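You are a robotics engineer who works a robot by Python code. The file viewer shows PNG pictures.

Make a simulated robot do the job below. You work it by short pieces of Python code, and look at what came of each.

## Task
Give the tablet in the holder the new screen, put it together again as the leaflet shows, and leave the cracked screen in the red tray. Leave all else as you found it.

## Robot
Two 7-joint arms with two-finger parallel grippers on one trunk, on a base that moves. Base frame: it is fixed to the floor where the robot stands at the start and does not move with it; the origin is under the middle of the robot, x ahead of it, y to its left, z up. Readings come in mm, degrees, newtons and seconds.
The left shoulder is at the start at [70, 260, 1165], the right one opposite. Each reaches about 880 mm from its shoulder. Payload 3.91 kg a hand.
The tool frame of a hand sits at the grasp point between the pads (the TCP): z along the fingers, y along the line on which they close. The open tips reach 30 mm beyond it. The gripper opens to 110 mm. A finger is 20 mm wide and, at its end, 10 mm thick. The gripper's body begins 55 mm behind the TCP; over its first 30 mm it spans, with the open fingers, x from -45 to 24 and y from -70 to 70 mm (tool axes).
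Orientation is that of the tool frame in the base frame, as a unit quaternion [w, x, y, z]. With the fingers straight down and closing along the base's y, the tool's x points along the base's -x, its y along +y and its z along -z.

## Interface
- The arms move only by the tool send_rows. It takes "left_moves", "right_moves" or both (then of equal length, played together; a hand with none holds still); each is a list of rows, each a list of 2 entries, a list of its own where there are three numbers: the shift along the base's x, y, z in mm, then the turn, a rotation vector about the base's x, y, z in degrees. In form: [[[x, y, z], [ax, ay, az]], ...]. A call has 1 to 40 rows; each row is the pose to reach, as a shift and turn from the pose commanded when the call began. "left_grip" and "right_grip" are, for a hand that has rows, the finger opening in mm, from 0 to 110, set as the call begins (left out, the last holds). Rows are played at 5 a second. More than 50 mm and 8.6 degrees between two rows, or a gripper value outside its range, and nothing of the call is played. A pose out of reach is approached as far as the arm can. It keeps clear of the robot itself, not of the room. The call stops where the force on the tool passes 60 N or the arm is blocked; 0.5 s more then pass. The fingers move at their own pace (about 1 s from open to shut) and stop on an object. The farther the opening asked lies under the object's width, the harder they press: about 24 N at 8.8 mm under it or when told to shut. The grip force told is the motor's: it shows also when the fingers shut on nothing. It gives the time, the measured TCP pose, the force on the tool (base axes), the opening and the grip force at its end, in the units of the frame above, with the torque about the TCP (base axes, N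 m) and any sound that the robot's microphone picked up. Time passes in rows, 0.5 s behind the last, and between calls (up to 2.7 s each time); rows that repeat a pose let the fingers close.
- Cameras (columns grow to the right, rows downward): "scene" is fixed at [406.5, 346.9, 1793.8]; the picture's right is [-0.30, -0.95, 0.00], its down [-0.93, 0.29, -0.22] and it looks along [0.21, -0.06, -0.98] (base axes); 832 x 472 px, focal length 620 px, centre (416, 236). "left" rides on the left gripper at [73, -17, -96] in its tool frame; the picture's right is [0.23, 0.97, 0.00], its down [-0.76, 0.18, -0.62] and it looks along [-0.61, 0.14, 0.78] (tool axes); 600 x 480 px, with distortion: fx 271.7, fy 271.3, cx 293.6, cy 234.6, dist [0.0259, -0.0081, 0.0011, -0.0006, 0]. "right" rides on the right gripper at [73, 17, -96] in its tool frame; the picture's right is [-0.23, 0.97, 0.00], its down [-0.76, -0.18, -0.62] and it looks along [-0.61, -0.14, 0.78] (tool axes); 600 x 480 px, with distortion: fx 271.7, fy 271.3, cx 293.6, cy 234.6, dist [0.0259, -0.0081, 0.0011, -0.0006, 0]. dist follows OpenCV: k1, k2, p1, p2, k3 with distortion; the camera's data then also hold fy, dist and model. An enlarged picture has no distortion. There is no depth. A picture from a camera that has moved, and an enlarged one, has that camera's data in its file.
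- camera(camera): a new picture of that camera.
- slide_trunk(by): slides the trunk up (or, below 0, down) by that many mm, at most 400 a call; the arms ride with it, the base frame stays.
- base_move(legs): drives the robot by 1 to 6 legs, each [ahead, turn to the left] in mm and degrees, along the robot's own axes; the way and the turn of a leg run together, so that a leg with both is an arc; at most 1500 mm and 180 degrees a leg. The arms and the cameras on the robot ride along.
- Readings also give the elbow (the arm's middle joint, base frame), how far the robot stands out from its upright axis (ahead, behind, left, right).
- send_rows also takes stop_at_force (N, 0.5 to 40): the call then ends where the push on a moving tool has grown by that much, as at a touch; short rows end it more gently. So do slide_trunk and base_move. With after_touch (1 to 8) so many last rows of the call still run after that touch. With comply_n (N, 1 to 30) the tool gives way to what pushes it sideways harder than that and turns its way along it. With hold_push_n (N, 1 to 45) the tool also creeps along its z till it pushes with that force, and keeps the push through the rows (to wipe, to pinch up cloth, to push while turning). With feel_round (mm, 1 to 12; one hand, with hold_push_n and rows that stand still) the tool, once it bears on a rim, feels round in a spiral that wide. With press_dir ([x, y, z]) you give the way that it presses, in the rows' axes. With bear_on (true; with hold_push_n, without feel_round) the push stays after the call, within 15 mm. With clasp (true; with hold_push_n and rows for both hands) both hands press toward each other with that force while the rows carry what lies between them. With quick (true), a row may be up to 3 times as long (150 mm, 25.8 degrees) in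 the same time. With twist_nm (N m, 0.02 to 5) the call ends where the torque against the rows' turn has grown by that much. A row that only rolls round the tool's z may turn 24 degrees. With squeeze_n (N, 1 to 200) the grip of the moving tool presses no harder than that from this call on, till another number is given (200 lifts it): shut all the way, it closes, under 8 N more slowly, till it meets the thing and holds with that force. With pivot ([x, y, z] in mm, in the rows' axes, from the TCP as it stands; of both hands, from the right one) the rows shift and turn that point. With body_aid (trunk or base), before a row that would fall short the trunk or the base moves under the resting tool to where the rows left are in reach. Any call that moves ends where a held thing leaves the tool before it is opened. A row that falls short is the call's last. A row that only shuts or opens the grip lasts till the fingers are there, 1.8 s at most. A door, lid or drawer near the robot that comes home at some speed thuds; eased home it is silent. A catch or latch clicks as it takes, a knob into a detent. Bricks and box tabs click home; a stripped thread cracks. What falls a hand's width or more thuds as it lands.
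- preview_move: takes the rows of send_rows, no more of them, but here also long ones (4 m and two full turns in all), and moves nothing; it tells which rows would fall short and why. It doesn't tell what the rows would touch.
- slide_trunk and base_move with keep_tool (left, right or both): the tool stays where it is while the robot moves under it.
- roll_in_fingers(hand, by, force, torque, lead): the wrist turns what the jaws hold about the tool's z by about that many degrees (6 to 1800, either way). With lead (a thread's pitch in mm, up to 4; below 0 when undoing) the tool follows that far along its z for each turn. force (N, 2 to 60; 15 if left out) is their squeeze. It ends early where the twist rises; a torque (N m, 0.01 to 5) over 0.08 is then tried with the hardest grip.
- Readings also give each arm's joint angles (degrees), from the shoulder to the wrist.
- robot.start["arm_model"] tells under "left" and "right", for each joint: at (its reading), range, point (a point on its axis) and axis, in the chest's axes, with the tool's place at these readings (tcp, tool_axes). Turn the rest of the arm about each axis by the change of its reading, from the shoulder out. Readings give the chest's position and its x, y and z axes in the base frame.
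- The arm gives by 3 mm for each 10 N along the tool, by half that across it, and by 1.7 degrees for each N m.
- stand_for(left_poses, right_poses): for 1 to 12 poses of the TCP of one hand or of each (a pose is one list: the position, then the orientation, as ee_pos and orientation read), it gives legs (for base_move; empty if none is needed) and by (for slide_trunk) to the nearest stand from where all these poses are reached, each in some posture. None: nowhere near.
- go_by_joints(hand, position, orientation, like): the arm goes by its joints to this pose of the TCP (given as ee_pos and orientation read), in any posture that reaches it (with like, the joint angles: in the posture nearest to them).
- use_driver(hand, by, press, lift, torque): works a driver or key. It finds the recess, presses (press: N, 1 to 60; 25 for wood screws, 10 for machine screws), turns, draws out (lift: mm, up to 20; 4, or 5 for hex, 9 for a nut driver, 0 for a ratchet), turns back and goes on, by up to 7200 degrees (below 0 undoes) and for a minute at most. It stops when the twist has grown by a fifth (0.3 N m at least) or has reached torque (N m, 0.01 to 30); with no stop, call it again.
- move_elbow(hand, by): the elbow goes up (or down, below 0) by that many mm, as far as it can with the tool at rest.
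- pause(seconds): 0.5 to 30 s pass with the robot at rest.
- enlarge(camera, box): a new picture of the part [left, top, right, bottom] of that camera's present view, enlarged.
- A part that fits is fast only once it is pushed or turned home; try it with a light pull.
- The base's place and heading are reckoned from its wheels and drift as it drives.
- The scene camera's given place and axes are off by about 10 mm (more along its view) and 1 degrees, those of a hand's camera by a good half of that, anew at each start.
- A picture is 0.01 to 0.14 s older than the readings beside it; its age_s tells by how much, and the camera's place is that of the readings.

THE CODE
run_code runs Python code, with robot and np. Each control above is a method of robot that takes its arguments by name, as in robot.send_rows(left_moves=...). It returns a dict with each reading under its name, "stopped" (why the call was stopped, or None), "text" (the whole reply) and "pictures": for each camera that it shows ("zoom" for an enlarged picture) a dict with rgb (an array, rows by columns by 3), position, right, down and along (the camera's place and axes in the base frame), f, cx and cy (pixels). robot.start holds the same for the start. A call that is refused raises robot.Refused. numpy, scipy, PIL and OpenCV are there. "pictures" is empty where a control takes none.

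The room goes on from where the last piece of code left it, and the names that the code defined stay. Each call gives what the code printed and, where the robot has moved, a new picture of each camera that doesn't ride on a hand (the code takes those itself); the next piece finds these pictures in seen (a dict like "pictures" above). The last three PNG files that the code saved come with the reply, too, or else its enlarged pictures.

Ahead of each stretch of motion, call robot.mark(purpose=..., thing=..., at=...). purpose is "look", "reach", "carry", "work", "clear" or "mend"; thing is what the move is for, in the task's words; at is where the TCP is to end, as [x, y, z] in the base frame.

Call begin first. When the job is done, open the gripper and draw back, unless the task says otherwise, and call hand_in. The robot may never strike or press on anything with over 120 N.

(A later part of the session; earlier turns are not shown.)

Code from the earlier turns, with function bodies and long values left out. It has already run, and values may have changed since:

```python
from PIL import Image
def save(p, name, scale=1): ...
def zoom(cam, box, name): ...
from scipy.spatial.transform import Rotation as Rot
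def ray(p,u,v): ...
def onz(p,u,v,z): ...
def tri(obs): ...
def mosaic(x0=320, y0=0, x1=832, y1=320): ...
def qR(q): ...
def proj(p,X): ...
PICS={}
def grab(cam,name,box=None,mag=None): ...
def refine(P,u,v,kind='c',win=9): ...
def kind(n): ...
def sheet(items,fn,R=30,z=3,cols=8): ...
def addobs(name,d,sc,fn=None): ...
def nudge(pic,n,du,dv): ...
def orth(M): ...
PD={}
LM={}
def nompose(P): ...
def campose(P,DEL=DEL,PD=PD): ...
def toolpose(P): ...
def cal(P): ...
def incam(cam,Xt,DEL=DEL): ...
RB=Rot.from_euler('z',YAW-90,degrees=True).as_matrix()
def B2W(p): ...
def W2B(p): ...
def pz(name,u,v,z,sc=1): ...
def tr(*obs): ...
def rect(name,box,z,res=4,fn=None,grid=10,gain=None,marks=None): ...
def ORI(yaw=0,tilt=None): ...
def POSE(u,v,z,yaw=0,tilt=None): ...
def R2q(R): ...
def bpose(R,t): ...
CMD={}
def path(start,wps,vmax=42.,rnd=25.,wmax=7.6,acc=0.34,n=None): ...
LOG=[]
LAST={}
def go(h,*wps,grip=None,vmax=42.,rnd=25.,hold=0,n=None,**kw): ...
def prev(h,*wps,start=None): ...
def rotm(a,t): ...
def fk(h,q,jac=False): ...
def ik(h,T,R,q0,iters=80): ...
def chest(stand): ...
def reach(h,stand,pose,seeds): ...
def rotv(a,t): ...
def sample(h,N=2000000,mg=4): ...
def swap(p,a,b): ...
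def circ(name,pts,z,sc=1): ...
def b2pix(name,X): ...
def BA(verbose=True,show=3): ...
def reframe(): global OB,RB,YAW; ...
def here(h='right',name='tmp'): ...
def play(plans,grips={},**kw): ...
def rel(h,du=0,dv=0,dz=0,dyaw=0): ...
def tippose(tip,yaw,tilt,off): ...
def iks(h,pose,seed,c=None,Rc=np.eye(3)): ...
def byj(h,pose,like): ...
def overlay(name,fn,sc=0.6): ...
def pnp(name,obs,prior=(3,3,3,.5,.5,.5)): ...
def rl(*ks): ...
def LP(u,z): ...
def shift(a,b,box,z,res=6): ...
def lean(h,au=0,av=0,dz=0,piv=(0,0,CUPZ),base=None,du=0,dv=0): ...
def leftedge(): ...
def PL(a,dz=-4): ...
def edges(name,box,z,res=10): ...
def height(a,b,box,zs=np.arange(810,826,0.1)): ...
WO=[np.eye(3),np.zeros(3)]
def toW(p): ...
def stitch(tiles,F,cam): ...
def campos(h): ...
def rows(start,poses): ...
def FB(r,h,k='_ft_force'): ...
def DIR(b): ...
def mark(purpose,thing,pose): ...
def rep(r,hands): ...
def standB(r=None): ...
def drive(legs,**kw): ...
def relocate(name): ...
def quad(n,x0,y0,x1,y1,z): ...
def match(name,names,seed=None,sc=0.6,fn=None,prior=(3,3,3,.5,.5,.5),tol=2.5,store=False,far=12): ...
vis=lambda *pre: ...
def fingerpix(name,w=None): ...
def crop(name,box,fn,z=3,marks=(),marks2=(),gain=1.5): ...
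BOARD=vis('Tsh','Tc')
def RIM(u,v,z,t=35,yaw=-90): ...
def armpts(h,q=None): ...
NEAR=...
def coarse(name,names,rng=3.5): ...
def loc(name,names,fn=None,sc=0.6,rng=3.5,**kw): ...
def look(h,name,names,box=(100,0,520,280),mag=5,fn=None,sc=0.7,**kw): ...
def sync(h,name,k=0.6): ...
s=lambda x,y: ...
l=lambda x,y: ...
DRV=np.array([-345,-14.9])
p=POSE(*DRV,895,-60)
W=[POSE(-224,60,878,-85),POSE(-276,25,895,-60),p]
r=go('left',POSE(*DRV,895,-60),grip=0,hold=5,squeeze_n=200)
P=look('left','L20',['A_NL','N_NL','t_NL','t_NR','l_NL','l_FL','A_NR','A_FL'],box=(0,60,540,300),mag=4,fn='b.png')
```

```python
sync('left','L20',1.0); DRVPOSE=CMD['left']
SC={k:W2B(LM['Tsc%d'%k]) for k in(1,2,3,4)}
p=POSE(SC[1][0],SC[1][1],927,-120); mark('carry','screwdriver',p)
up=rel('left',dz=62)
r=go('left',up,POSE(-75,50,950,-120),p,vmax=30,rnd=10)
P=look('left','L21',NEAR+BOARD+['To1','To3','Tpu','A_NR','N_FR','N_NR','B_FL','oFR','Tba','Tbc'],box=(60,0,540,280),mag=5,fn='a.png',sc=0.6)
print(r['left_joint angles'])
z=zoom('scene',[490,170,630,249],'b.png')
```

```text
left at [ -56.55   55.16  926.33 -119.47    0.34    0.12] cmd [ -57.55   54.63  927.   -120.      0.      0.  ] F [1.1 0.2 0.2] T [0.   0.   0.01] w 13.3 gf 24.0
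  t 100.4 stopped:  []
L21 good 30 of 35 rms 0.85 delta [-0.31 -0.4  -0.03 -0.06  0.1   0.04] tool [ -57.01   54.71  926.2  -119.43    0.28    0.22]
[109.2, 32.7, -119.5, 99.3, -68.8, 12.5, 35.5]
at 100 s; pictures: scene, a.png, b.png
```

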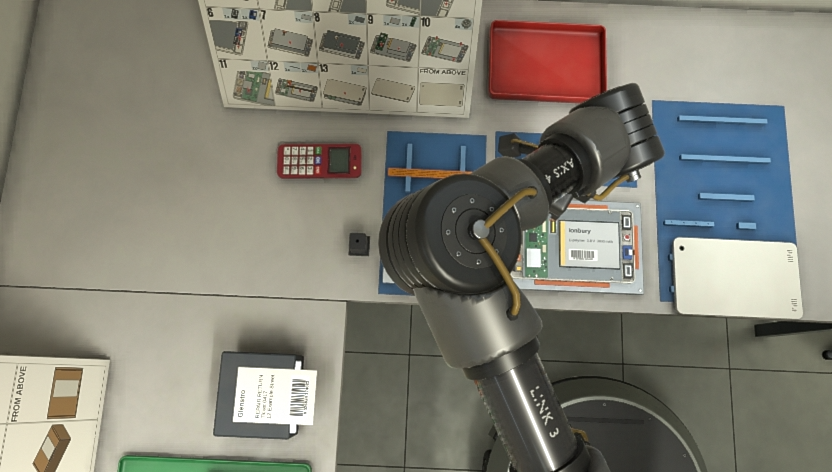

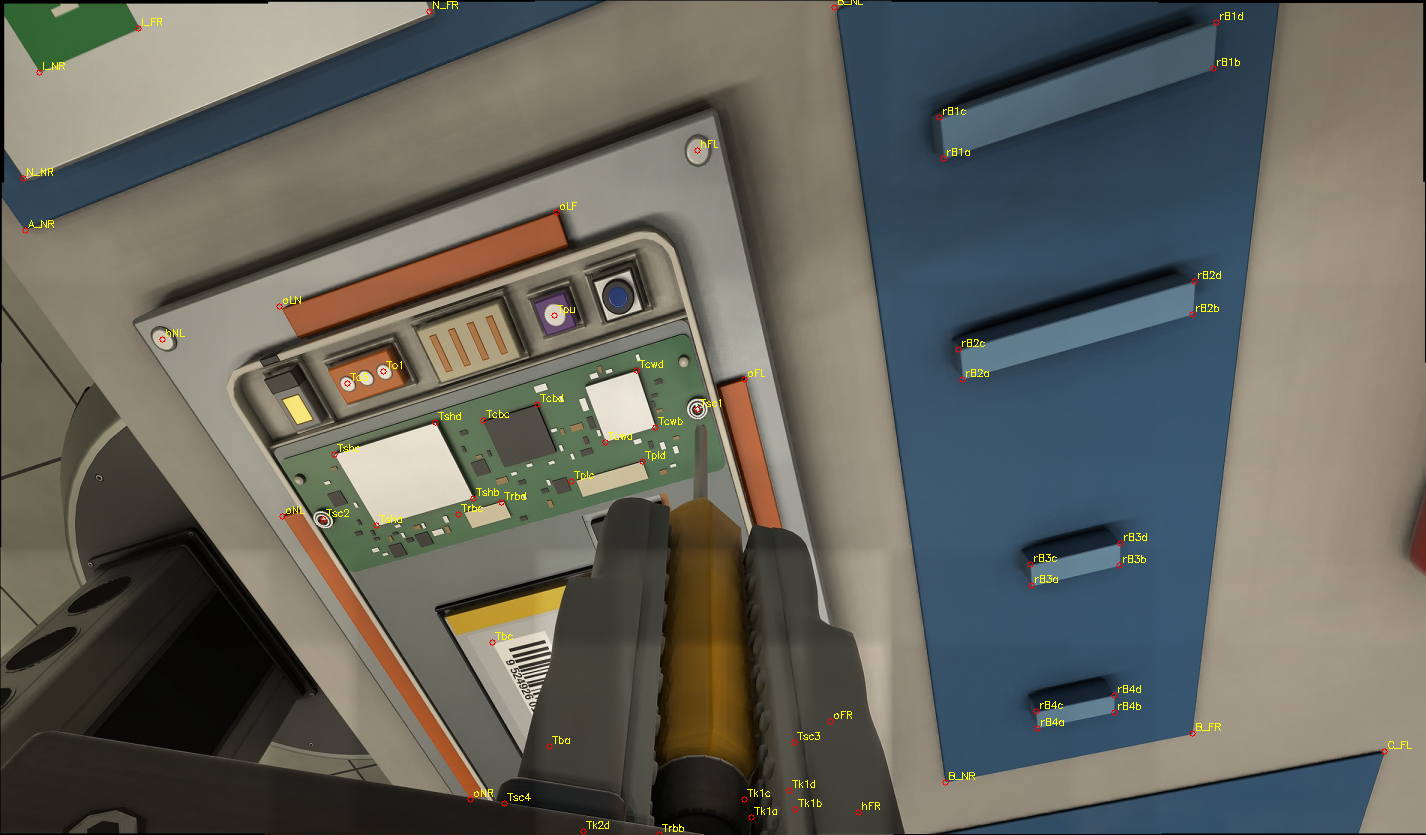

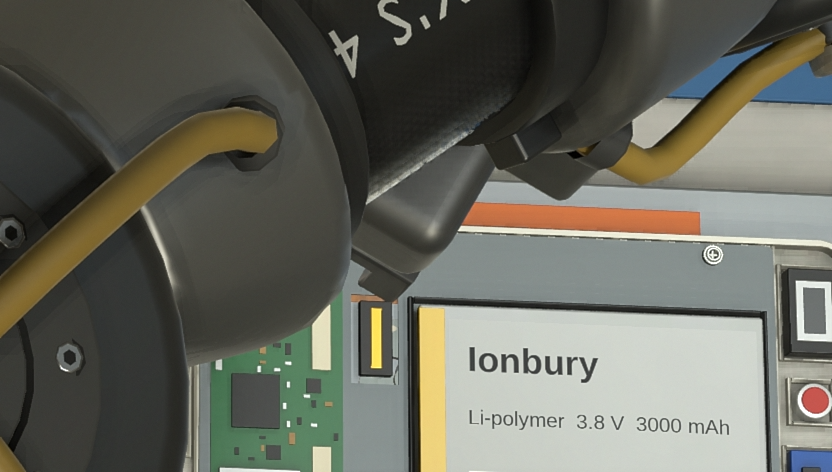

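```python
crop('L21',(1090,630,1250,850),'a.png',5,[b2pix('L21',SC[1])[0]],gain=1.5)
def toolray(name,u,v):
    P=PICS[name]; o,d=ray(cal(P),u,v); R,t=toolpose(P); return R.T@(o-t),R.T@d
o,d=toolray('L21',701.5/.6,424.5/.6)
for z in(88,90,92,94,96): print(z,(o+d*(z-o[2])/d[2]).round(2))
R,t=toolpose(PICS['L20']); print('axis at grasp',[(R.T@(B2W([*DRV,z])-t)).round(2) for z in(895,802)])
```

```text
88 [ 3.77 -0.37 88.  ]
90 [ 3.03 -0.19 90.  ]
92 [ 2.3  -0.02 92.  ]
94 [ 1.57  0.16 94.  ]
96 [ 0.84  0.33 96.  ]
axis at grasp [array([0.14, 0.  , 0.52]), array([ 0.66,  0.34, 93.51])]
at 100 s; pictures: a.png
```

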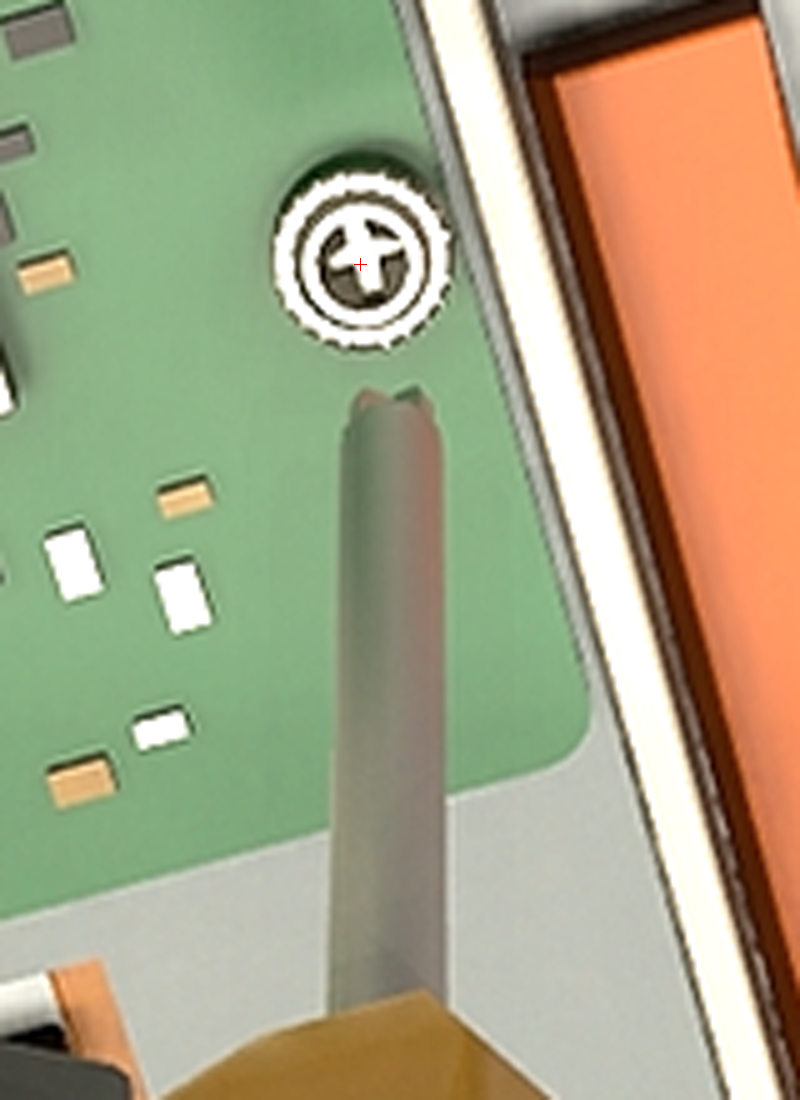

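```python
TIP=np.array([0.6,0.3,94.])
def TP(u,v,z,yaw=-120): return tippose([u,v,z],yaw,None,TIP)
sync('left','L21')
p=TP(SC[1][0],SC[1][1],SC[1][2]+5); mark('work','screw',p)
r=go('left',p,vmax=6)
def driver(by,**kw):
    r=robot.use_driver(hand='left',by=by,**kw); R,t=campos('left'); CMD['left']=(t,R); rep(r,['left']); print(r['left_joint angles']); return r
r=driver(-720,press=8,lift=4)
print(r['text'][-700:])
P=look('left','L22',NEAR+BOARD+['To1','To3','Tpu','A_NR','N_FR','N_NR','B_FL','oFR','Tba','Tbc','B_NR','B_FR','hFR']+vis('Tk','rB4'),box=(60,0,540,280),mag=5,fn='a.png',sc=0.6)
R,t=toolpose(P); print('tip',W2B(t+R@TIP))
z=zoom('left',[245,110,345,190],'b.png')
```

```text
left at [ -57.37   55.01  916.82 -119.98    0.31    0.14] cmd [ -57.18   54.07  916.72 -120.     -0.     -0.  ] F [ 0.6 -0.4 -0.5] T [-0.   -0.02  0.01] w 13.3 gf 24.0
  t 101.4 stopped:  []
left at [-59.17  54.14 914.88 -14.95   0.73  -0.48] cmd [-59.17  54.14 914.88 -14.95   0.73  -0.48] F [ 0.6 -0.4 -0.5] T [ 0.01 -0.01 -0.01] w 13.3 gf 24.3
  t 155.1 stopped:  ['turned: -81.0']
[96.7, 36.5, -99.5, 97.3, -83.0, 4.2, 135.7]
.3
left_gripper_force: 24.3
left_joint angles: [96.7, 36.5, -99.5, 97.3, -83.0, 4.2, 135.7]
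left_elbow: [519.4, 306.1, 1206.8]
right_ee_pos: [271.5, -458.5, 940.7]
right_orientation: [0.001, 0.835, 0.55, 0.0]
right_ft_force: [-0.4, 0.0, 0.0]
right_ft_torque: [-0.02, 0.0, -0.02]
right_grip_width: 16.4
right_gripper_force: 23.7
right_joint angles: [118.0, 52.0, -122.6, 130.2, -71.7, 6.4, -101.6]
right_elbow: [106.4, -611.7, 1277.9]
trunk travel left (down, up): [-684.0, 256.0]
robot x, y, heading: [3.3, 4.2, -19.0]
stands out: [592.0, 284.0, 534.0, 620.0]
chest position: [1.0, -1.0, 1174.0]
chest axes: [[0.9442, -0.3295, -0.0003], [0.3295, 0.9442, 0.0002], [0.0002, -0.0003, 1.0]]
turned: -81.0
L22 good 15 of 35 rms 1.31 delta [ 0.67  0.97  0.43 -0.14 -0.08  0.03] tool [-58.41  54.87 915.13 -14.92   0.59  -0.55]
tip [-57.95  55.33 821.13]
at 155 s; pictures: scene, a.png, b.png
```

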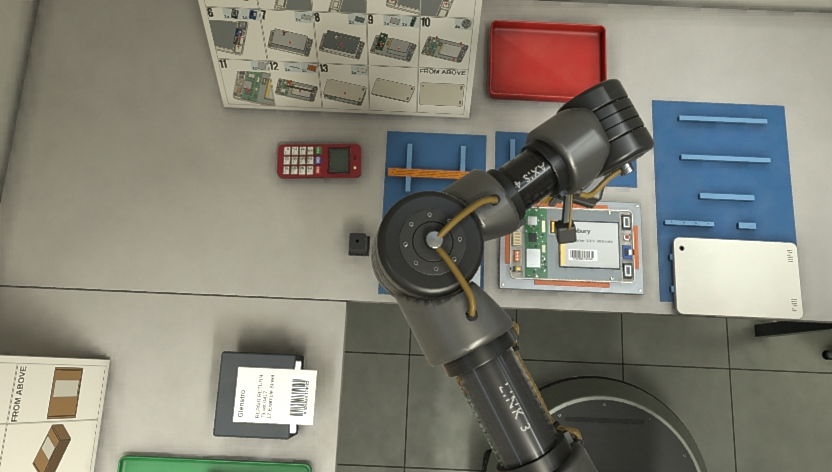

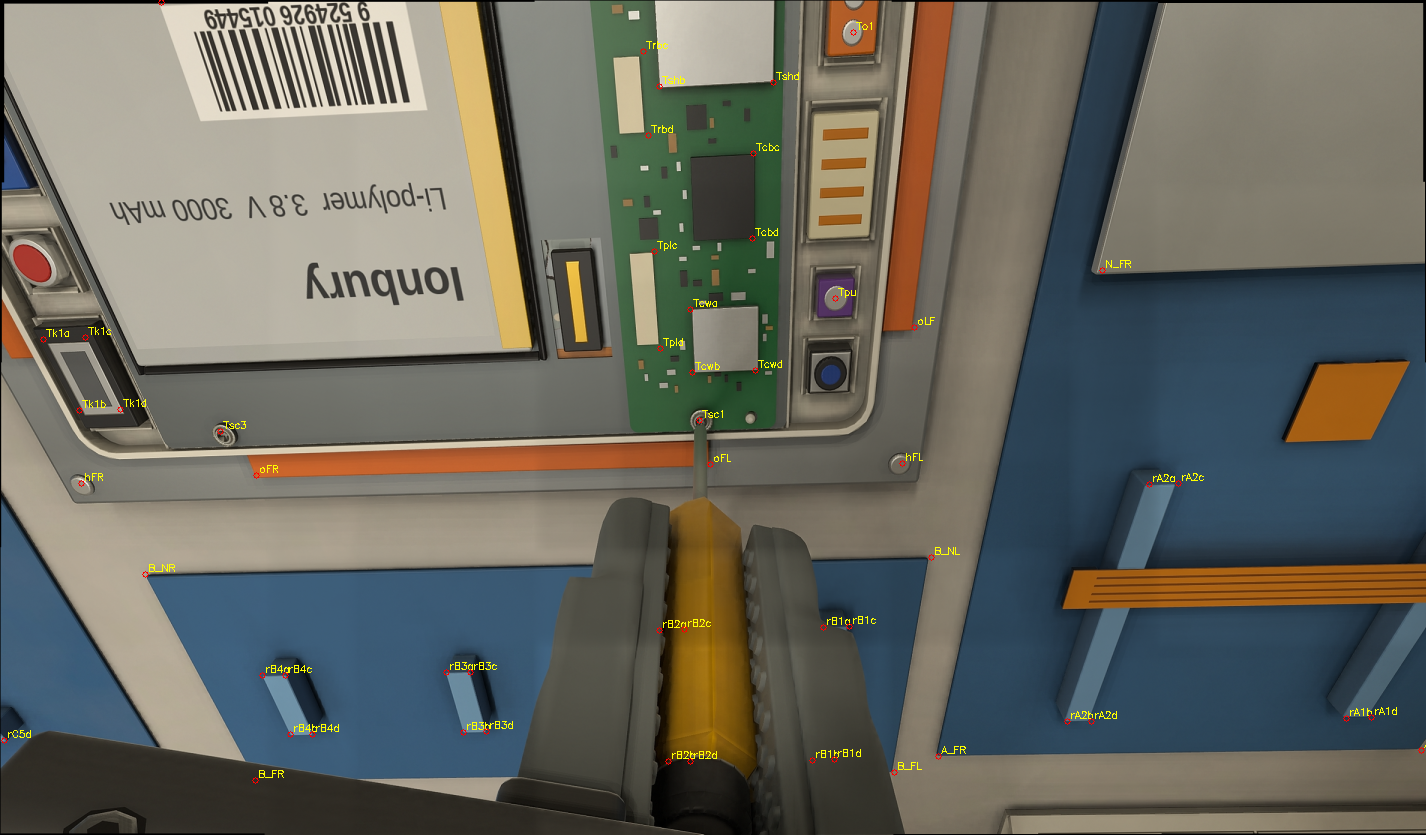

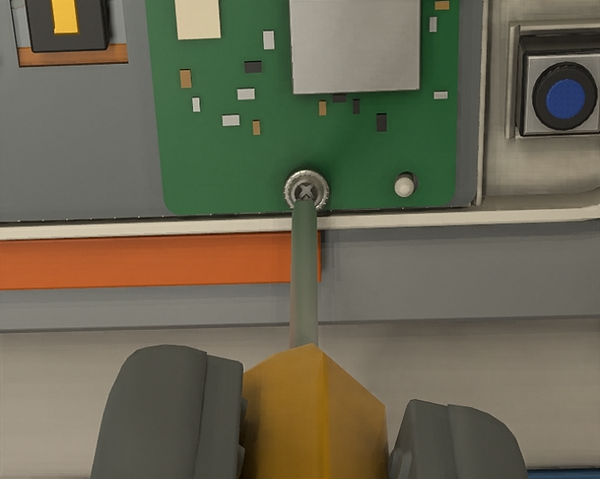

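```python
print({k:v for k,v in r.items() if k not in('pictures','text')})
print(r['text'][:700])
PD.pop('L22'); loc('L22',NEAR+BOARD+['To1','Tpu','B_FL','B_NL','oFR','B_NR','A_FR']+vis('rB4','rA2'),prior=(3,3,3,.4,.4,.4),far=18,tol=6)
match('L22',NEAR+BOARD+['To1','Tpu','B_FL','B_NL','oFR','B_NR','A_FR']+vis('rB4','rA2'),tol=6)
ims=[rect(n,(-63,49,-52,60),817.2,30,gain=g) for n,g in(('L16',1),('L21',1),('L22',1.5))]
Image.fromarray(np.hstack(ims)).save('a.png'); overlay('L22','b.png')
```

```text
{'stopped': None, 'clock': 155.1, 'left_ee_pos': [602.6, 82.8, 917.0], 'left_orientation': [0.007, 0.294, 0.956, -0.005], 'left_ft_force': [-0.6, -0.4, -0.5], 'left_ft_torque': [-0.01, -0.01, -0.01], 'left_grip_width': 13.3, 'left_gripper_force': 24.3, 'left_joint angles': [96.7, 36.5, -99.5, 97.3, -83.0, 4.2, 135.7], 'left_elbow': [519.4, 306.1, 1206.8], 'right_ee_pos': [271.5, -458.5, 940.7], 'right_orientation': [0.001, 0.835, 0.55, 0.0], 'right_ft_force': [-0.4, 0.0, 0.0], 'right_ft_torque': [-0.02, 0.0, -0.02], 'right_grip_width': 16.4, 'right_gripper_force': 23.7, 'right_joint angles': [118.0, 52.0, -122.6, 130.2, -71.7, 6.4, -101.6], 'right_elbow': [106.4, -611.7, 1277.9], 'trunk travel left (down, up)': [-684.0, 256.0], 'robot x, y, heading': [3.3, 4.2, -19.0], 'stands out': [592.0, 284.0, 534.0, 620.0], 'chest position': [1.0, -1.0, 1174.0], 'chest axes': [[0.9442, -0.3295, -0.0003], [0.3295, 0.9442, 0.0002], [0.0002, -0.0003, 1.0]], 'turned': -81.0}
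clock: 155.1
left_ee_pos: [602.6, 82.8, 917.0]
left_orientation: [0.007, 0.294, 0.956, -0.005]
left_ft_force: [-0.6, -0.4, -0.5]
left_ft_torque: [-0.01, -0.01, -0.01]
left_grip_width: 13.3
left_gripper_force: 24.3
left_joint angles: [96.7, 36.5, -99.5, 97.3, -83.0, 4.2, 135.7]
left_elbow: [519.4, 306.1, 1206.8]
right_ee_pos: [271.5, -458.5, 940.7]
right_orientation: [0.001, 0.835, 0.55, 0.0]
right_ft_force: [-0.4, 0.0, 0.0]
right_ft_torque: [-0.02, 0.0, -0.02]
right_grip_width: 16.4
right_gripper_force: 23.7
right_joint angles: [118.0, 52.0, -122.6, 130.2, -71.7, 6.4, -101.6]
right_elbow: [106.4, -611.7, 1277.9]
trunk travel left (down, up): [-684.0, 256.0]
robot x, y, heading: [3.3, 4.2, -1
L22 good 30 of 35 rms 2.2 delta [ 1.41  1.51  2.08 -0.43  0.14  0.14] tool [-58.17  54.94 916.39 -14.81   0.3   -0.34]
L22 good 30 of 34 rms 2.2 delta [ 1.41  1.55  2.12 -0.44  0.14  0.14] tool [-58.17  54.96 916.41 -14.81   0.29  -0.34]
at 155 s; pictures: a.png, b.png
```

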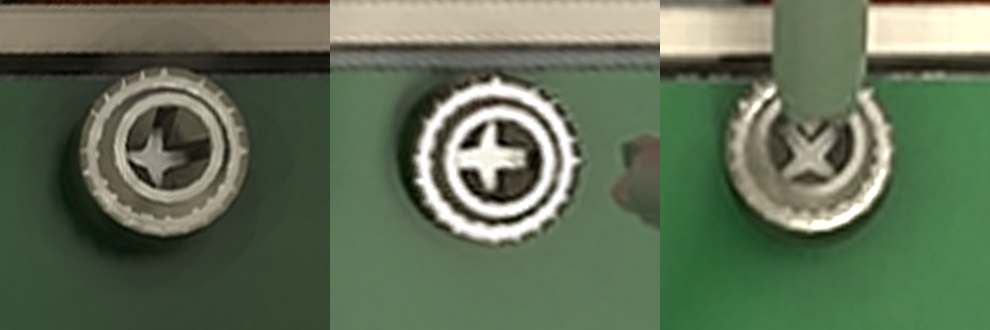

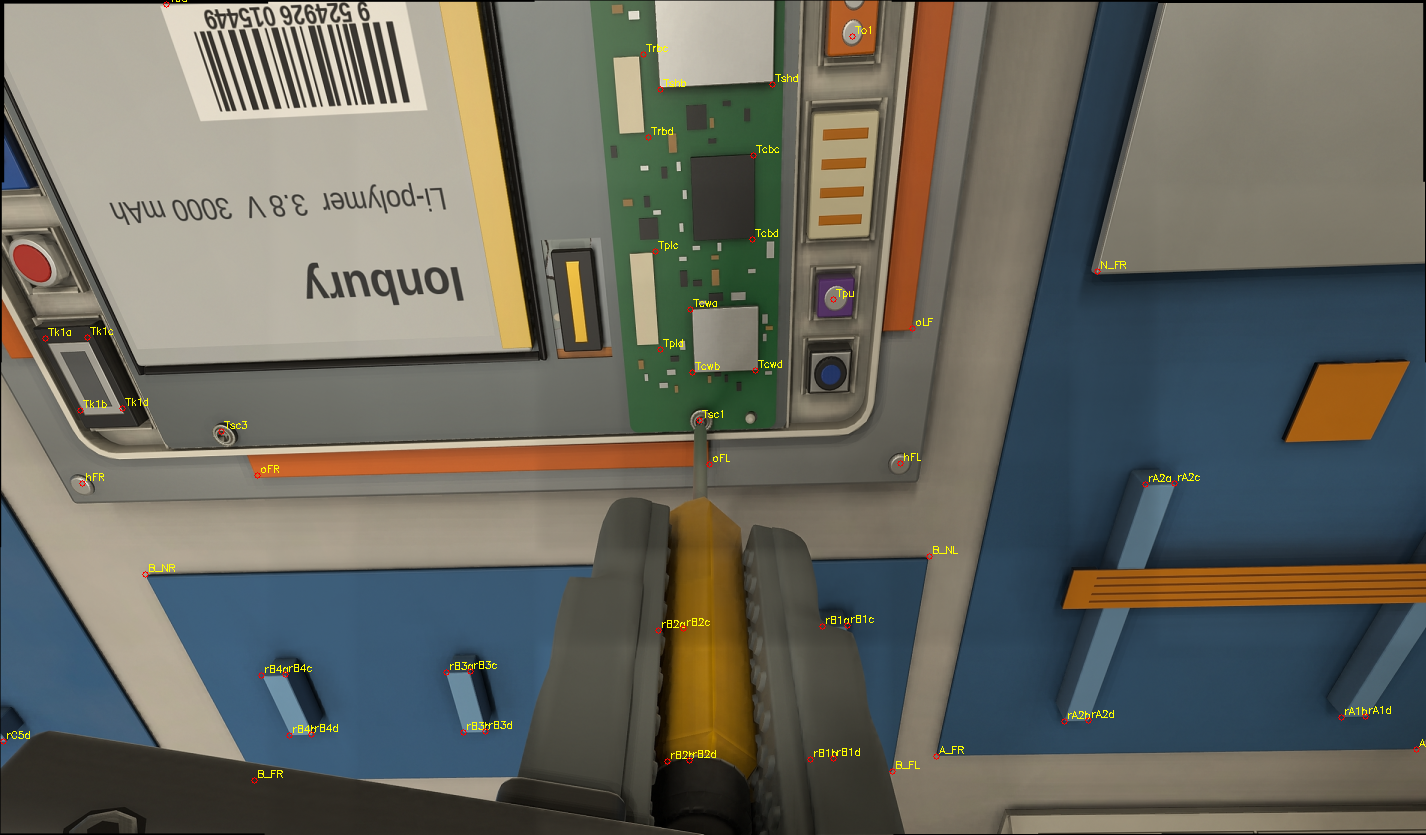

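```python
def roll(h,ang,dz=0,step=23.,pre=(),post=(),**kw):
    # pre: shifts (bench) before the roll, post: shifts after it (from the roll's end)
    R0=WO[0].T@RB; rr=[]; base=np.zeros(3)
    for s_ in pre: base=np.array(s_,float); rr.append([(R0@base).round(3).tolist(),[0,0,0]])
    k=1
    def prof(N): j=np.arange(1,N+1); return np.minimum(1,np.minimum(j,N+1-j)*0.5)
    while prof(k).sum()*step<abs(ang): k+=1
    if ang:
        for f in np.cumsum(prof(k))/prof(k).sum(): rr.append([(R0@(base+[0,0,dz*f])).round(3).tolist(),[0,0,round(float(ang*f),3)]])
    base=base+[0,0,dz]; end=base
    for s_ in post: end=base+np.array(s_,float); rr.append([(R0@end).round(3).tolist(),[0,0,float(ang)]])
    r=robot.send_rows(**{h+'_moves':rr},**kw); LOG.append((rr,kw,{k:v for k,v in r.items() if k!='pictures'}))
    if r['stopped']: R,t=campos(h); CMD[h]=(t,R)
    else: CMD[h]=(CMD[h][0]+RB@end,Rot.from_euler('z',ang,degrees=True).as_matrix()@CMD[h][1])
    rep(r,[h]); return r
sync('left','L22',1.0)
r=go('left',POSE(-57.5,54.65,915.5,-15))
r=roll('left',-270); print(r['left_joint angles'])
TAB=BOARD+['To1','To3','Tpu']+vis('Tk')
P=look('left','L23',TAB+['Tsc3','Tsc4','Tsc2']+NEAR+['oFR','oNR','N_FR','N_NR','A_NR','l_NR','l_FR'],box=(60,0,540,280),mag=5,fn='a.png',sc=0.6,tol=5)
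R,t=toolpose(P); print('tip',W2B(t+R@TIP),'axis',W2B(t+R@[0,0,94]))
z=zoom('left',[265,135,325,183],'b.png')
```

```text
left at [-58.02  55.   915.47 -15.53   0.36   0.06] cmd [-57.5   54.65 915.5  -15.    -0.     0.  ] F [ 0.9 -1.  -0.8] T [-0.02 -0.02 -0.02] w 13.3 gf 24.7
  t 156.4 stopped:  []
left at [-58.72  53.54 914.69  74.77   0.05   0.53] cmd [-57.5   54.65 915.5   75.    -0.    -0.  ] F [-0.4  0.8 -0.2] T [ 0.01  0.03 -0.01] w 13.3 gf 24.1
  t 159.5 stopped:  []
[110.2, 31.4, -124.6, 99.7, -64.3, 12.7, -129.2]
L23 good 30 of 33 rms 1.7 delta [ 0.99  0.34 -0.44  0.03  0.27  0.18] tool [-58.19  53.69 914.6   74.95   0.08   0.8 ]
tip [-58.99  53.37 820.61] axis [-59.5   53.81 820.61]
at 160 s; pictures: scene, a.png, b.png
```

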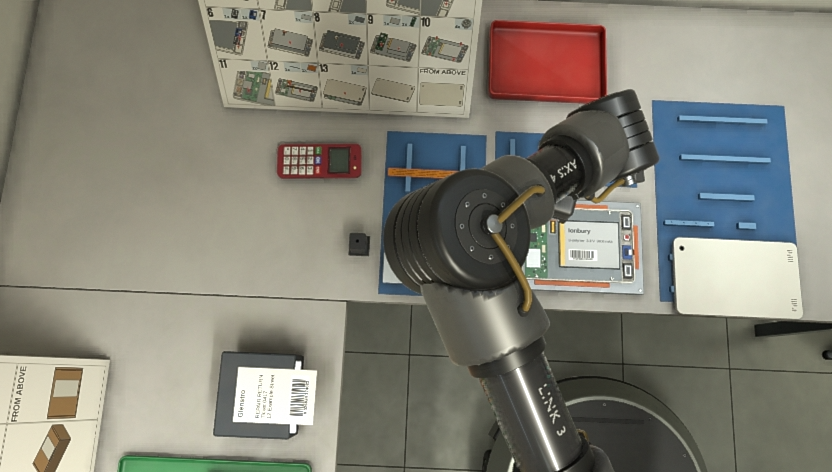

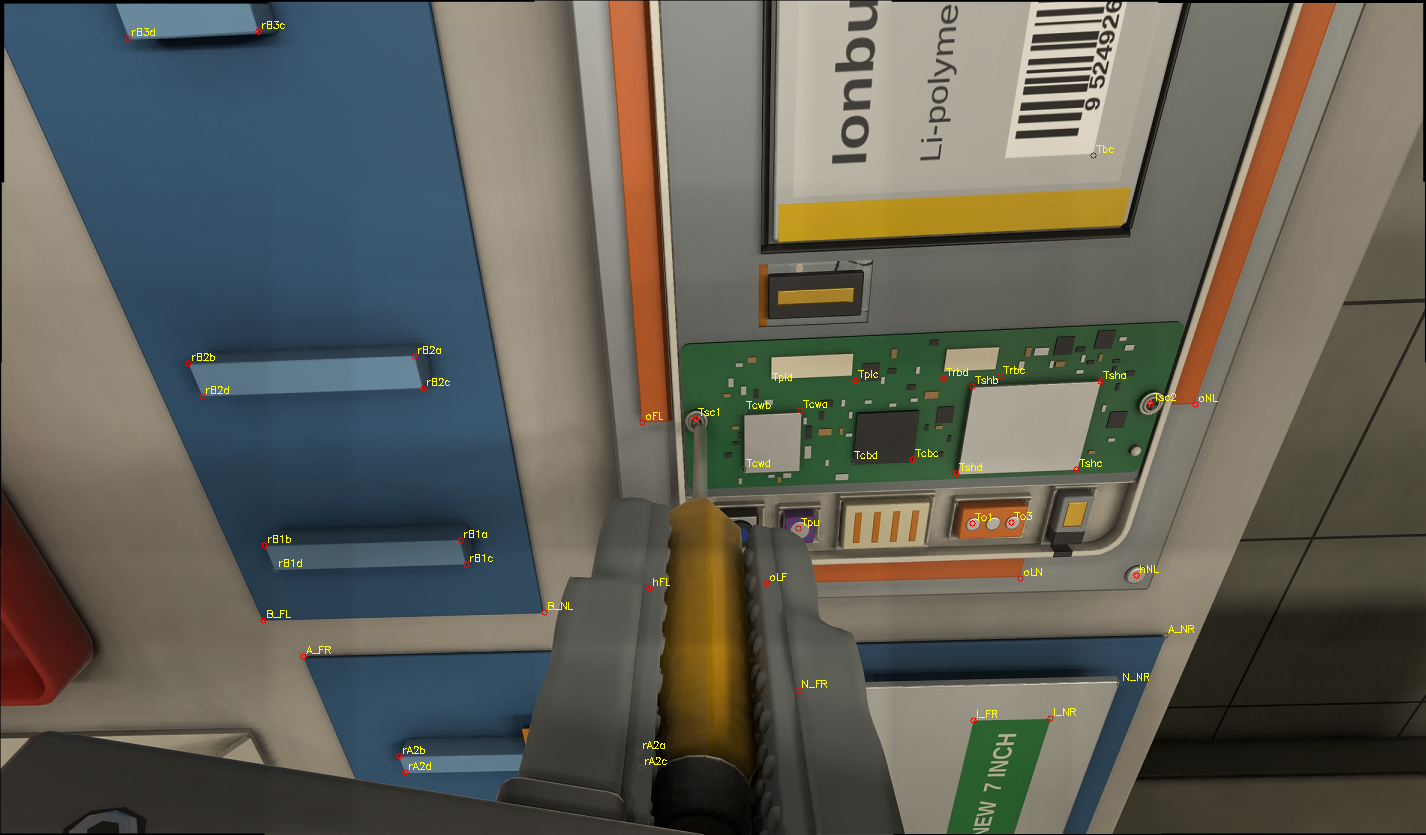

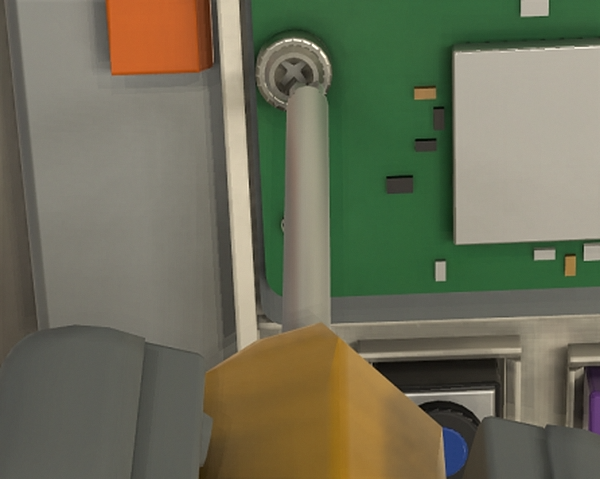

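```python
def tipat(name,pt=None):
    R,t=toolpose(PICS[name]); return W2B(t+R@(TIP if pt is None else np.array(pt,float)))
def head(name,X,rad=2.9):
    P=PICS[name]; C=cal(P); u,v=b2pix(name,X)[0]; ppm=P['f']/((B2W(X)-C['position'])@C['along'])
    u,v=refine(P,u,v,'b',int(rad*ppm+1)); return pz(name,u,v,X[2]),(u,v)
PD.pop('L23'); loc('L23',TAB+['Tsc2','Tbc','oFL','oNL','rB2a','rB2b','rB2c','rB2d'],tol=5)
hd,uv=head('L23',SC[1]); print('head',hd,'tip',tipat('L23'))
CMD['left']=(toolpose(PICS['L23'])[1],CMD['left'][1])
d=hd-tipat('L23'); print(d)
r=go('left',rel('left',d[0],d[1],d[2]+1),rel('left',d[0],d[1],d[2]-5),vmax=2,rnd=0)
P=look('left','L24',TAB+['Tsc2','Tbc','oFL','oNL','rB2a','rB2b','rB2c','rB2d'],box=(120,60,500,240),mag=5,tol=5); print('tip',tipat('L24'))
z=zoom('left',[265,135,325,183],'b.png')
```

```text
L23 good 18 of 20 rms 1.85 delta [-0.8  -0.05 -0.06  0.11 -0.22  0.14] tool [-59.17  53.49 914.35  74.92   0.16   0.31]
head [-57.12  54.01 817.72] tip [-59.18  53.31 820.35]
[ 2.05  0.71 -2.63]
left at [-55.32  53.84 913.04  74.66   0.1    0.64] cmd [-57.11  54.2  906.72  75.    -0.    -0.  ] F [-0.7 -0.4 13.2] T [-0.05  0.15 -0.03] w 13.3 gf 23.9
  t 161.0 stopped:  []
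L24 good 17 of 19 rms 1.86 delta [-0.54  0.25 -0.76  0.12  0.02  0.28] tool [-55.92  53.93 912.31  74.94   0.22   0.66]
tip [-56.49  53.84 818.31]
at 161 s; pictures: scene, b.png
```

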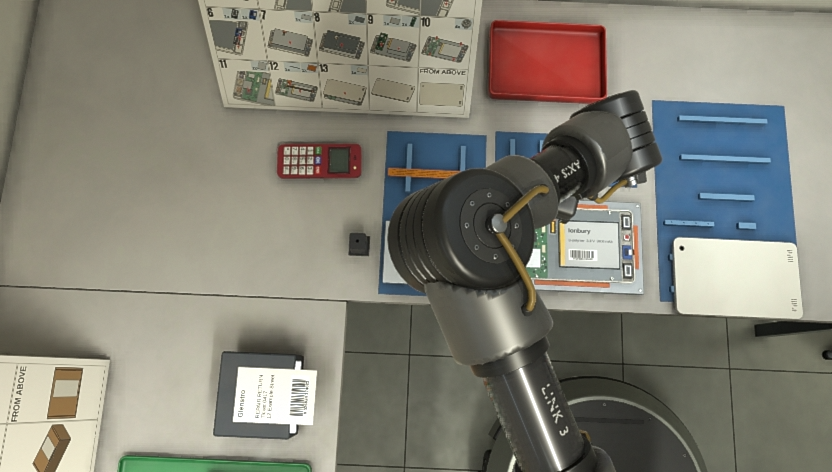

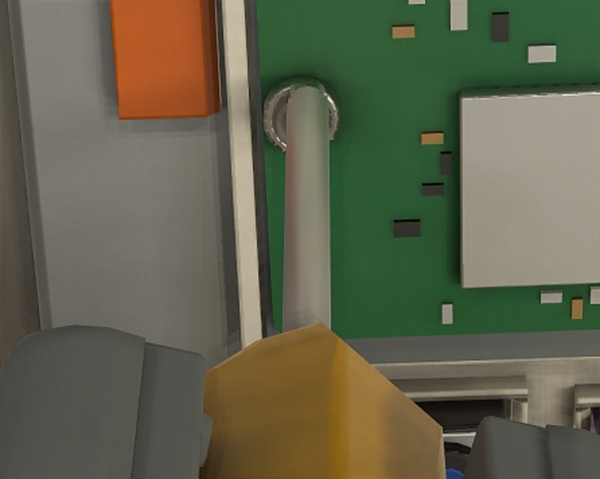

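```python
def tab_shift(ref,name,pts=((-88,0,817.5,9),(89,40,818.2,8),(89,-40,818.2,8),(-88,-23,817.5,8))):
    out=[]
    for u,v,z,h in pts:
        try: cc,s=shift(ref,name,(u-h,v-h,u+h,v+h),z); out.append((u,v,cc,s.round(2).tolist()))
        except Exception as e: out.append((u,v,None))
    return out
grab('scene','S9',box=[490,190,650,305]); print(tab_shift('S6','S9'))
crop('L24',(850,340,1010,560),'a.png',5,[b2pix('L24',SC[1])[0]],[b2pix('L24',tipat('L24'))[0]],gain=1.5)
print(head('L24',SC[1]))
```

```text
[(-88, 0, None), (89, 40, 0.99, [-0.75, 0.2800000011920929]), (89, -40, 0.99, [-0.3100000023841858, 0.25]), (-88, -23, None)]
(array([-58.35,  54.51, 817.72]), (np.float64(871.0055251124687), np.float64(429.93799069030086)))
at 161 s; pictures: a.png
```

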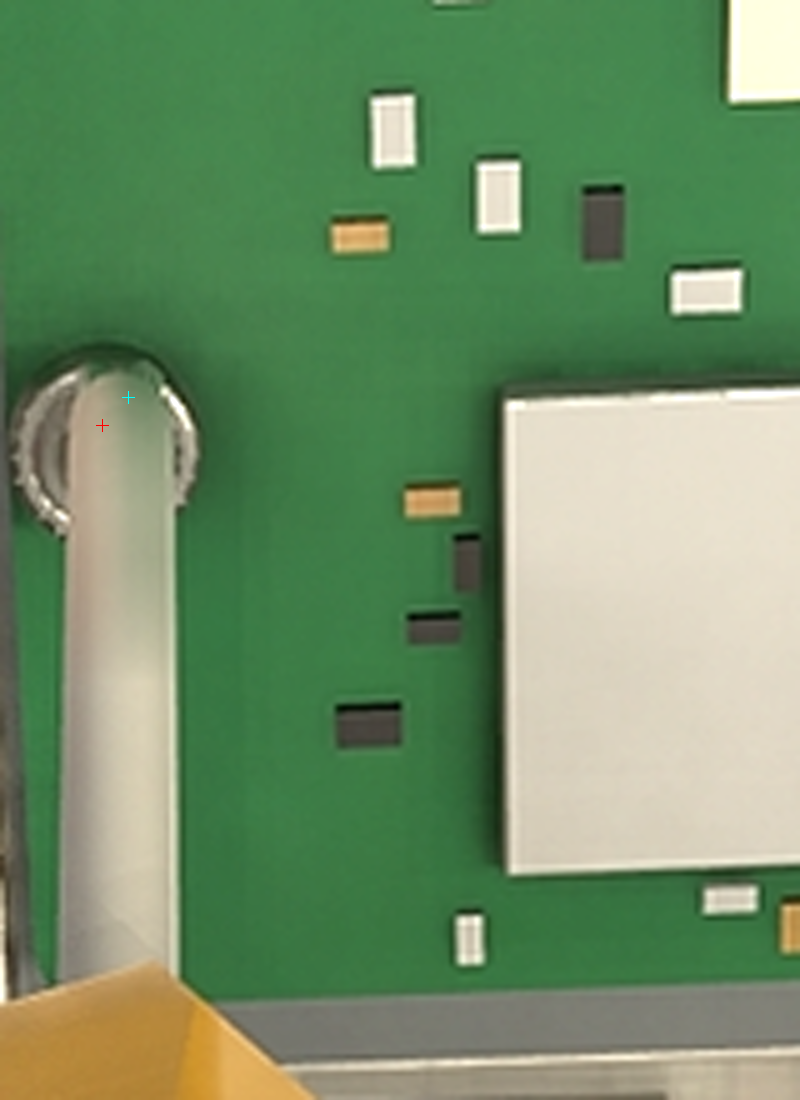

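```python
r=go('left',rel('left',0,0,3.2),rel('left',-1.6,0.6,3.2),rel('left',-1.6,0.6,2.2),vmax=1.6,rnd=0)
SCR=TAB+['Tbc']
P=look('left','L25',SCR,box=(120,60,500,240),mag=5,tol=5,prior=(3,3,3,.12,.12,.3)); print('tip',tipat('L25'))
z=zoom('left',[265,135,325,183],'b.png')
```

```text
left at [-56.19  56.19 912.22  74.67  -0.01   0.25] cmd [-58.71  54.8  908.92  75.    -0.    -0.  ] F [ 2.2 -0.7  7. ] T [-0.02 -0.08  0.03] w 13.3 gf 23.5
  t 162.5 stopped:  []
L25 good 12 of 12 rms 1.15 delta [ 0.78 -2.09  0.64 -0.03  0.02 -0.38] tool [-55.43  54.56 912.89  74.29  -0.03   0.27]
tip [-55.38  54.05 818.89]
at 163 s; pictures: scene, b.png
```

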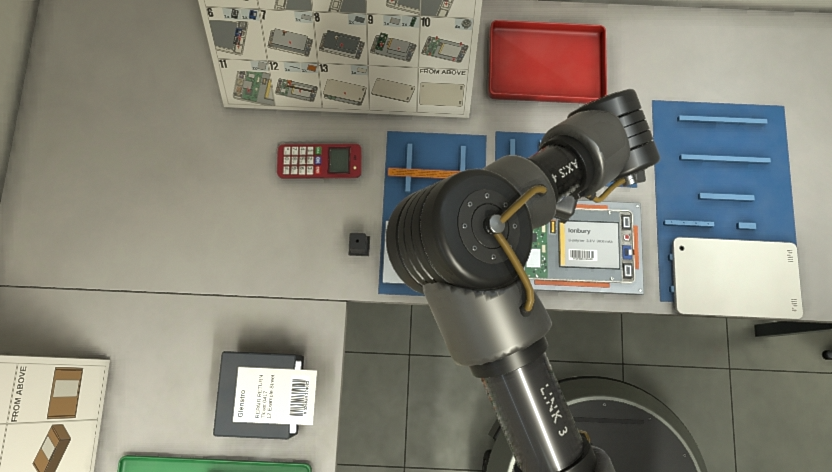

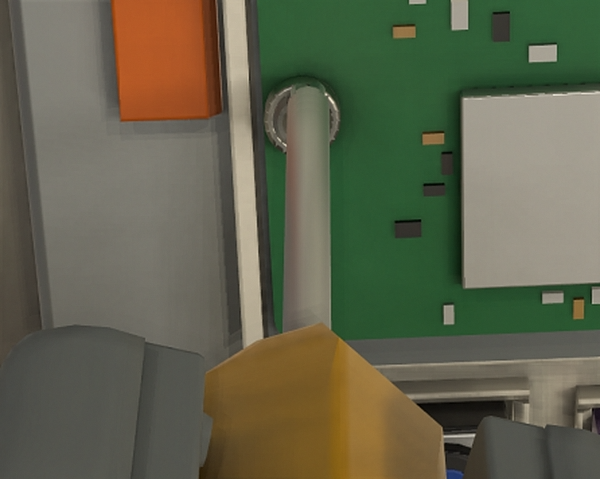

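```python
r=go('left',rel('left',0,0,4.8),vmax=3)
P=look('left','L26',SCR,box=(120,60,500,240),mag=5,tol=5,prior=(3,3,3,.12,.12,.3)); print('tip',tipat('L26'))
z=zoom('left',[265,135,325,183],'b.png')
```

```text
left at [-56.96  54.83 915.07  74.72   0.07   0.43] cmd [-58.71  54.8  913.72  75.    -0.    -0.  ] F [-0.4 -0.6  0.2] T [0.01 0.04 0.02] w 13.3 gf 24.5
  t 163.8 stopped:  []
L26 good 12 of 12 rms 1.21 delta [ 0.28 -0.42 -0.58 -0.01  0.03 -0.31] tool [-56.71  54.8  914.53  74.41   0.06   0.46]
tip [-56.97  54.44 820.53]
at 164 s; pictures: scene, b.png
```

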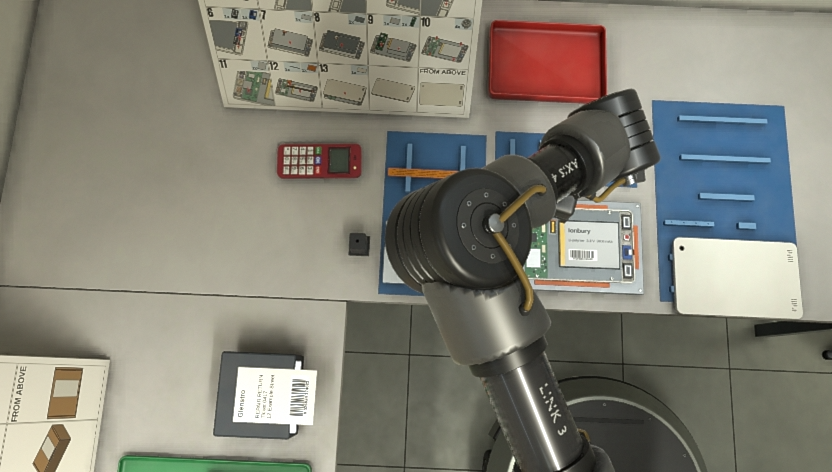

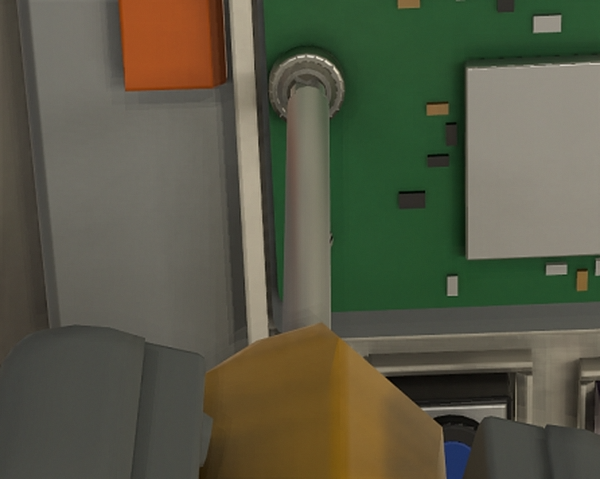

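```python
r=go('left',rel('left',-0.7,0.2,-0.5),rel('left',-0.7,0.2,-6),vmax=2,rnd=0)
P=look('left','L27',SCR,box=(120,60,500,240),mag=5,tol=5,prior=(3,3,3,.12,.12,.3)); print('tip',tipat('L27'))
z=zoom('left',[265,135,325,183],'b.png')
```

```text
left at [-58.54  55.35 911.29  74.73   0.11   0.52] cmd [-59.41  55.   907.72  75.    -0.    -0.  ] F [ 0.2 -0.2  9.2] T [-0.06  0.08 -0.01] w 13.3 gf 24.2
  t 165.1 stopped:  []
L27 good 12 of 12 rms 1.23 delta [ 1.22 -0.79 -0.04 -0.02  0.03 -0.32] tool [-57.35  54.94 911.29  74.41   0.1    0.55]
tip [-57.75  54.65 817.29]
at 165 s; pictures: scene, b.png
```

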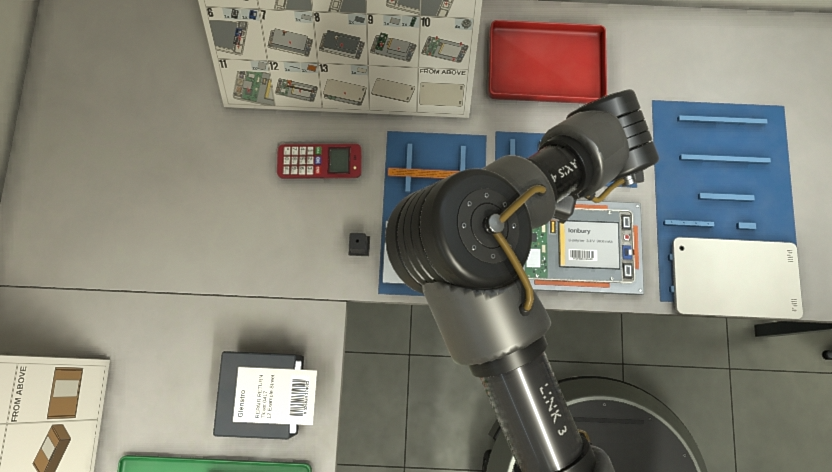

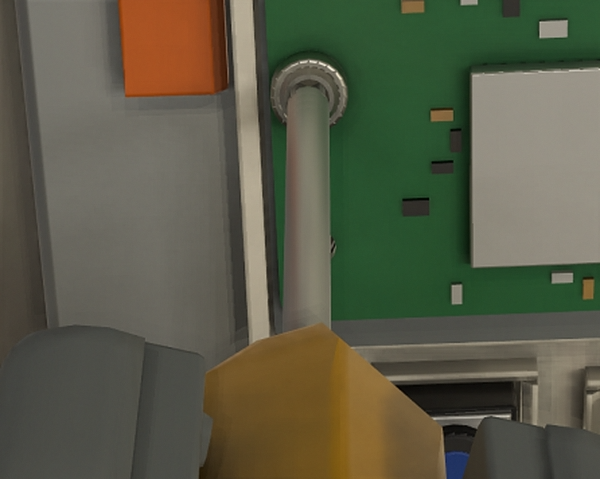

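```python
def roll(h,ang,dz=0,step=23.,pre=(),post=(),piv=None,**kw):
    R0=WO[0].T@RB; rr=[]; base=np.zeros(3); piv=TIP if piv is None else np.array(piv,float)
    off=RB.T@CMD[h][1]@np.array([piv[0],piv[1],0.]); off[2]=0
    sh=lambda a: off-Rot.from_euler('z',a,degrees=True).as_matrix()@off
    for s_ in pre: base=np.array(s_,float); rr.append([(R0@base).round(3).tolist(),[0,0,0]])
    k=1
    def prof(N): j=np.arange(1,N+1); return np.minimum(1,np.minimum(j,N+1-j)*0.5)
    while prof(k).sum()*step<abs(ang): k+=1
    if ang:
        for f in np.cumsum(prof(k))/prof(k).sum(): rr.append([(R0@(base+[0,0,dz*f]+sh(ang*f))).round(3).tolist(),[0,0,round(float(ang*f),3)]])
    base=base+[0,0,dz]+sh(ang); end=base
    for s_ in post: end=base+np.array(s_,float); rr.append([(R0@end).round(3).tolist(),[0,0,float(ang)]])
    r=robot.send_rows(**{h+'_moves':rr},**kw); LOG.append((rr,kw,{k:v for k,v in r.items() if k!='pictures'}))
    if r['stopped']: R,t=campos(h); CMD[h]=(t,R)
    else: CMD[h]=(CMD[h][0]+RB@end,Rot.from_euler('z',ang,degrees=True).as_matrix()@CMD[h][1])
    rep(r,[h]); return r
try: r=roll('left',270,dz=0.5)
except robot.Refused as e:
    print('refused',e); r=roll('left',270,dz=0.5,quick=True)
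P=look('left','L28',SCR,box=(0,0,440,240),mag=5,tol=5,prior=(3,3,3,.12,.12,.3)); print('tip',tipat('L28'),r['left_joint angles'])
z=zoom('left',[265,135,325,183],'b.png')
```

```text
left at [-57.87  55.08 911.5  -15.52   0.62   0.09] cmd [-58.47  55.06 908.22 -15.    -0.     0.  ] F [-1.3 -0.6  6.3] T [-0.03  0.13  0.02] w 13.3 gf 24.3
  t 168.1 stopped:  []
L28 good 13 of 13 rms 1.0 delta [ 0.64 -0.26  0.17 -0.03  0.05 -0.28] tool [-56.94  54.75 911.63 -15.8    0.59   0.14]
tip [-57.62  55.22 817.63] [104.6, 33.9, -114.5, 98.4, -72.1, 9.1, 138.1]
at 168 s; pictures: scene, b.png
```

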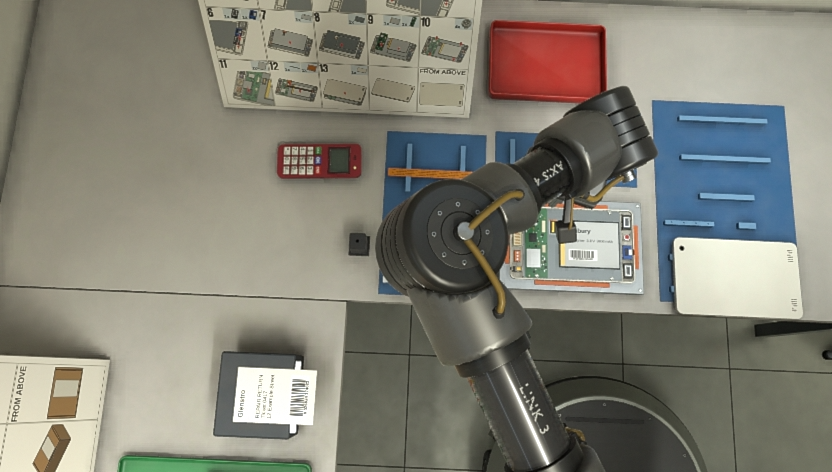

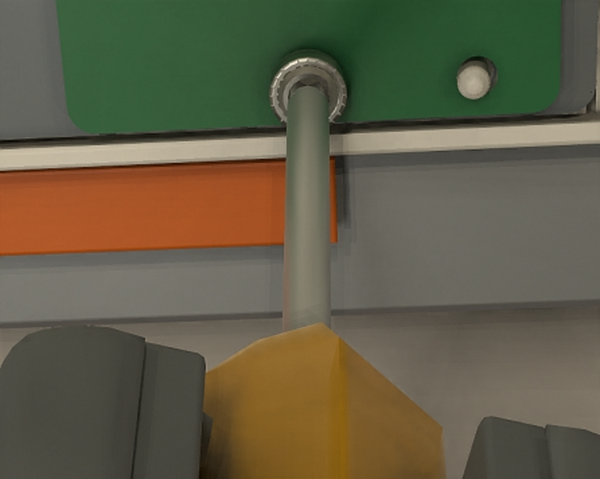

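```python
print(bpose(CMD['left'][1],CMD['left'][0]))
r=roll('left',-270,pre=[(0,0,3),(0,0,6.5)])
P=look('left','L29',SCR,box=(120,60,500,240),mag=5,tol=5,prior=(3,3,3,.12,.12,.3)); print('tip',tipat('L29'),r['left_joint angles'])
z=zoom('left',[265,135,325,183],'b.png')
```

```text
[-58.47  55.06 908.22 -15.    -0.     0.  ]
left at [-58.44  55.13 914.13  74.89   0.16   0.47] cmd [-59.41  55.   914.72  75.    -0.    -0.  ] F [-0.4 -0.3 -0.6] T [0.03 0.   0.  ] w 13.3 gf 24.5
  t 171.6 stopped:  []
L29 good 12 of 12 rms 0.85 delta [ 0.61 -1.01  1.06 -0.03  0.04 -0.35] tool [-57.87  54.52 915.24  74.54   0.13   0.51]
tip [-58.22  54.29 821.24] [111.3, 30.8, -126.6, 99.8, -62.6, 13.5, -128.6]
at 172 s; pictures: scene, b.png
```

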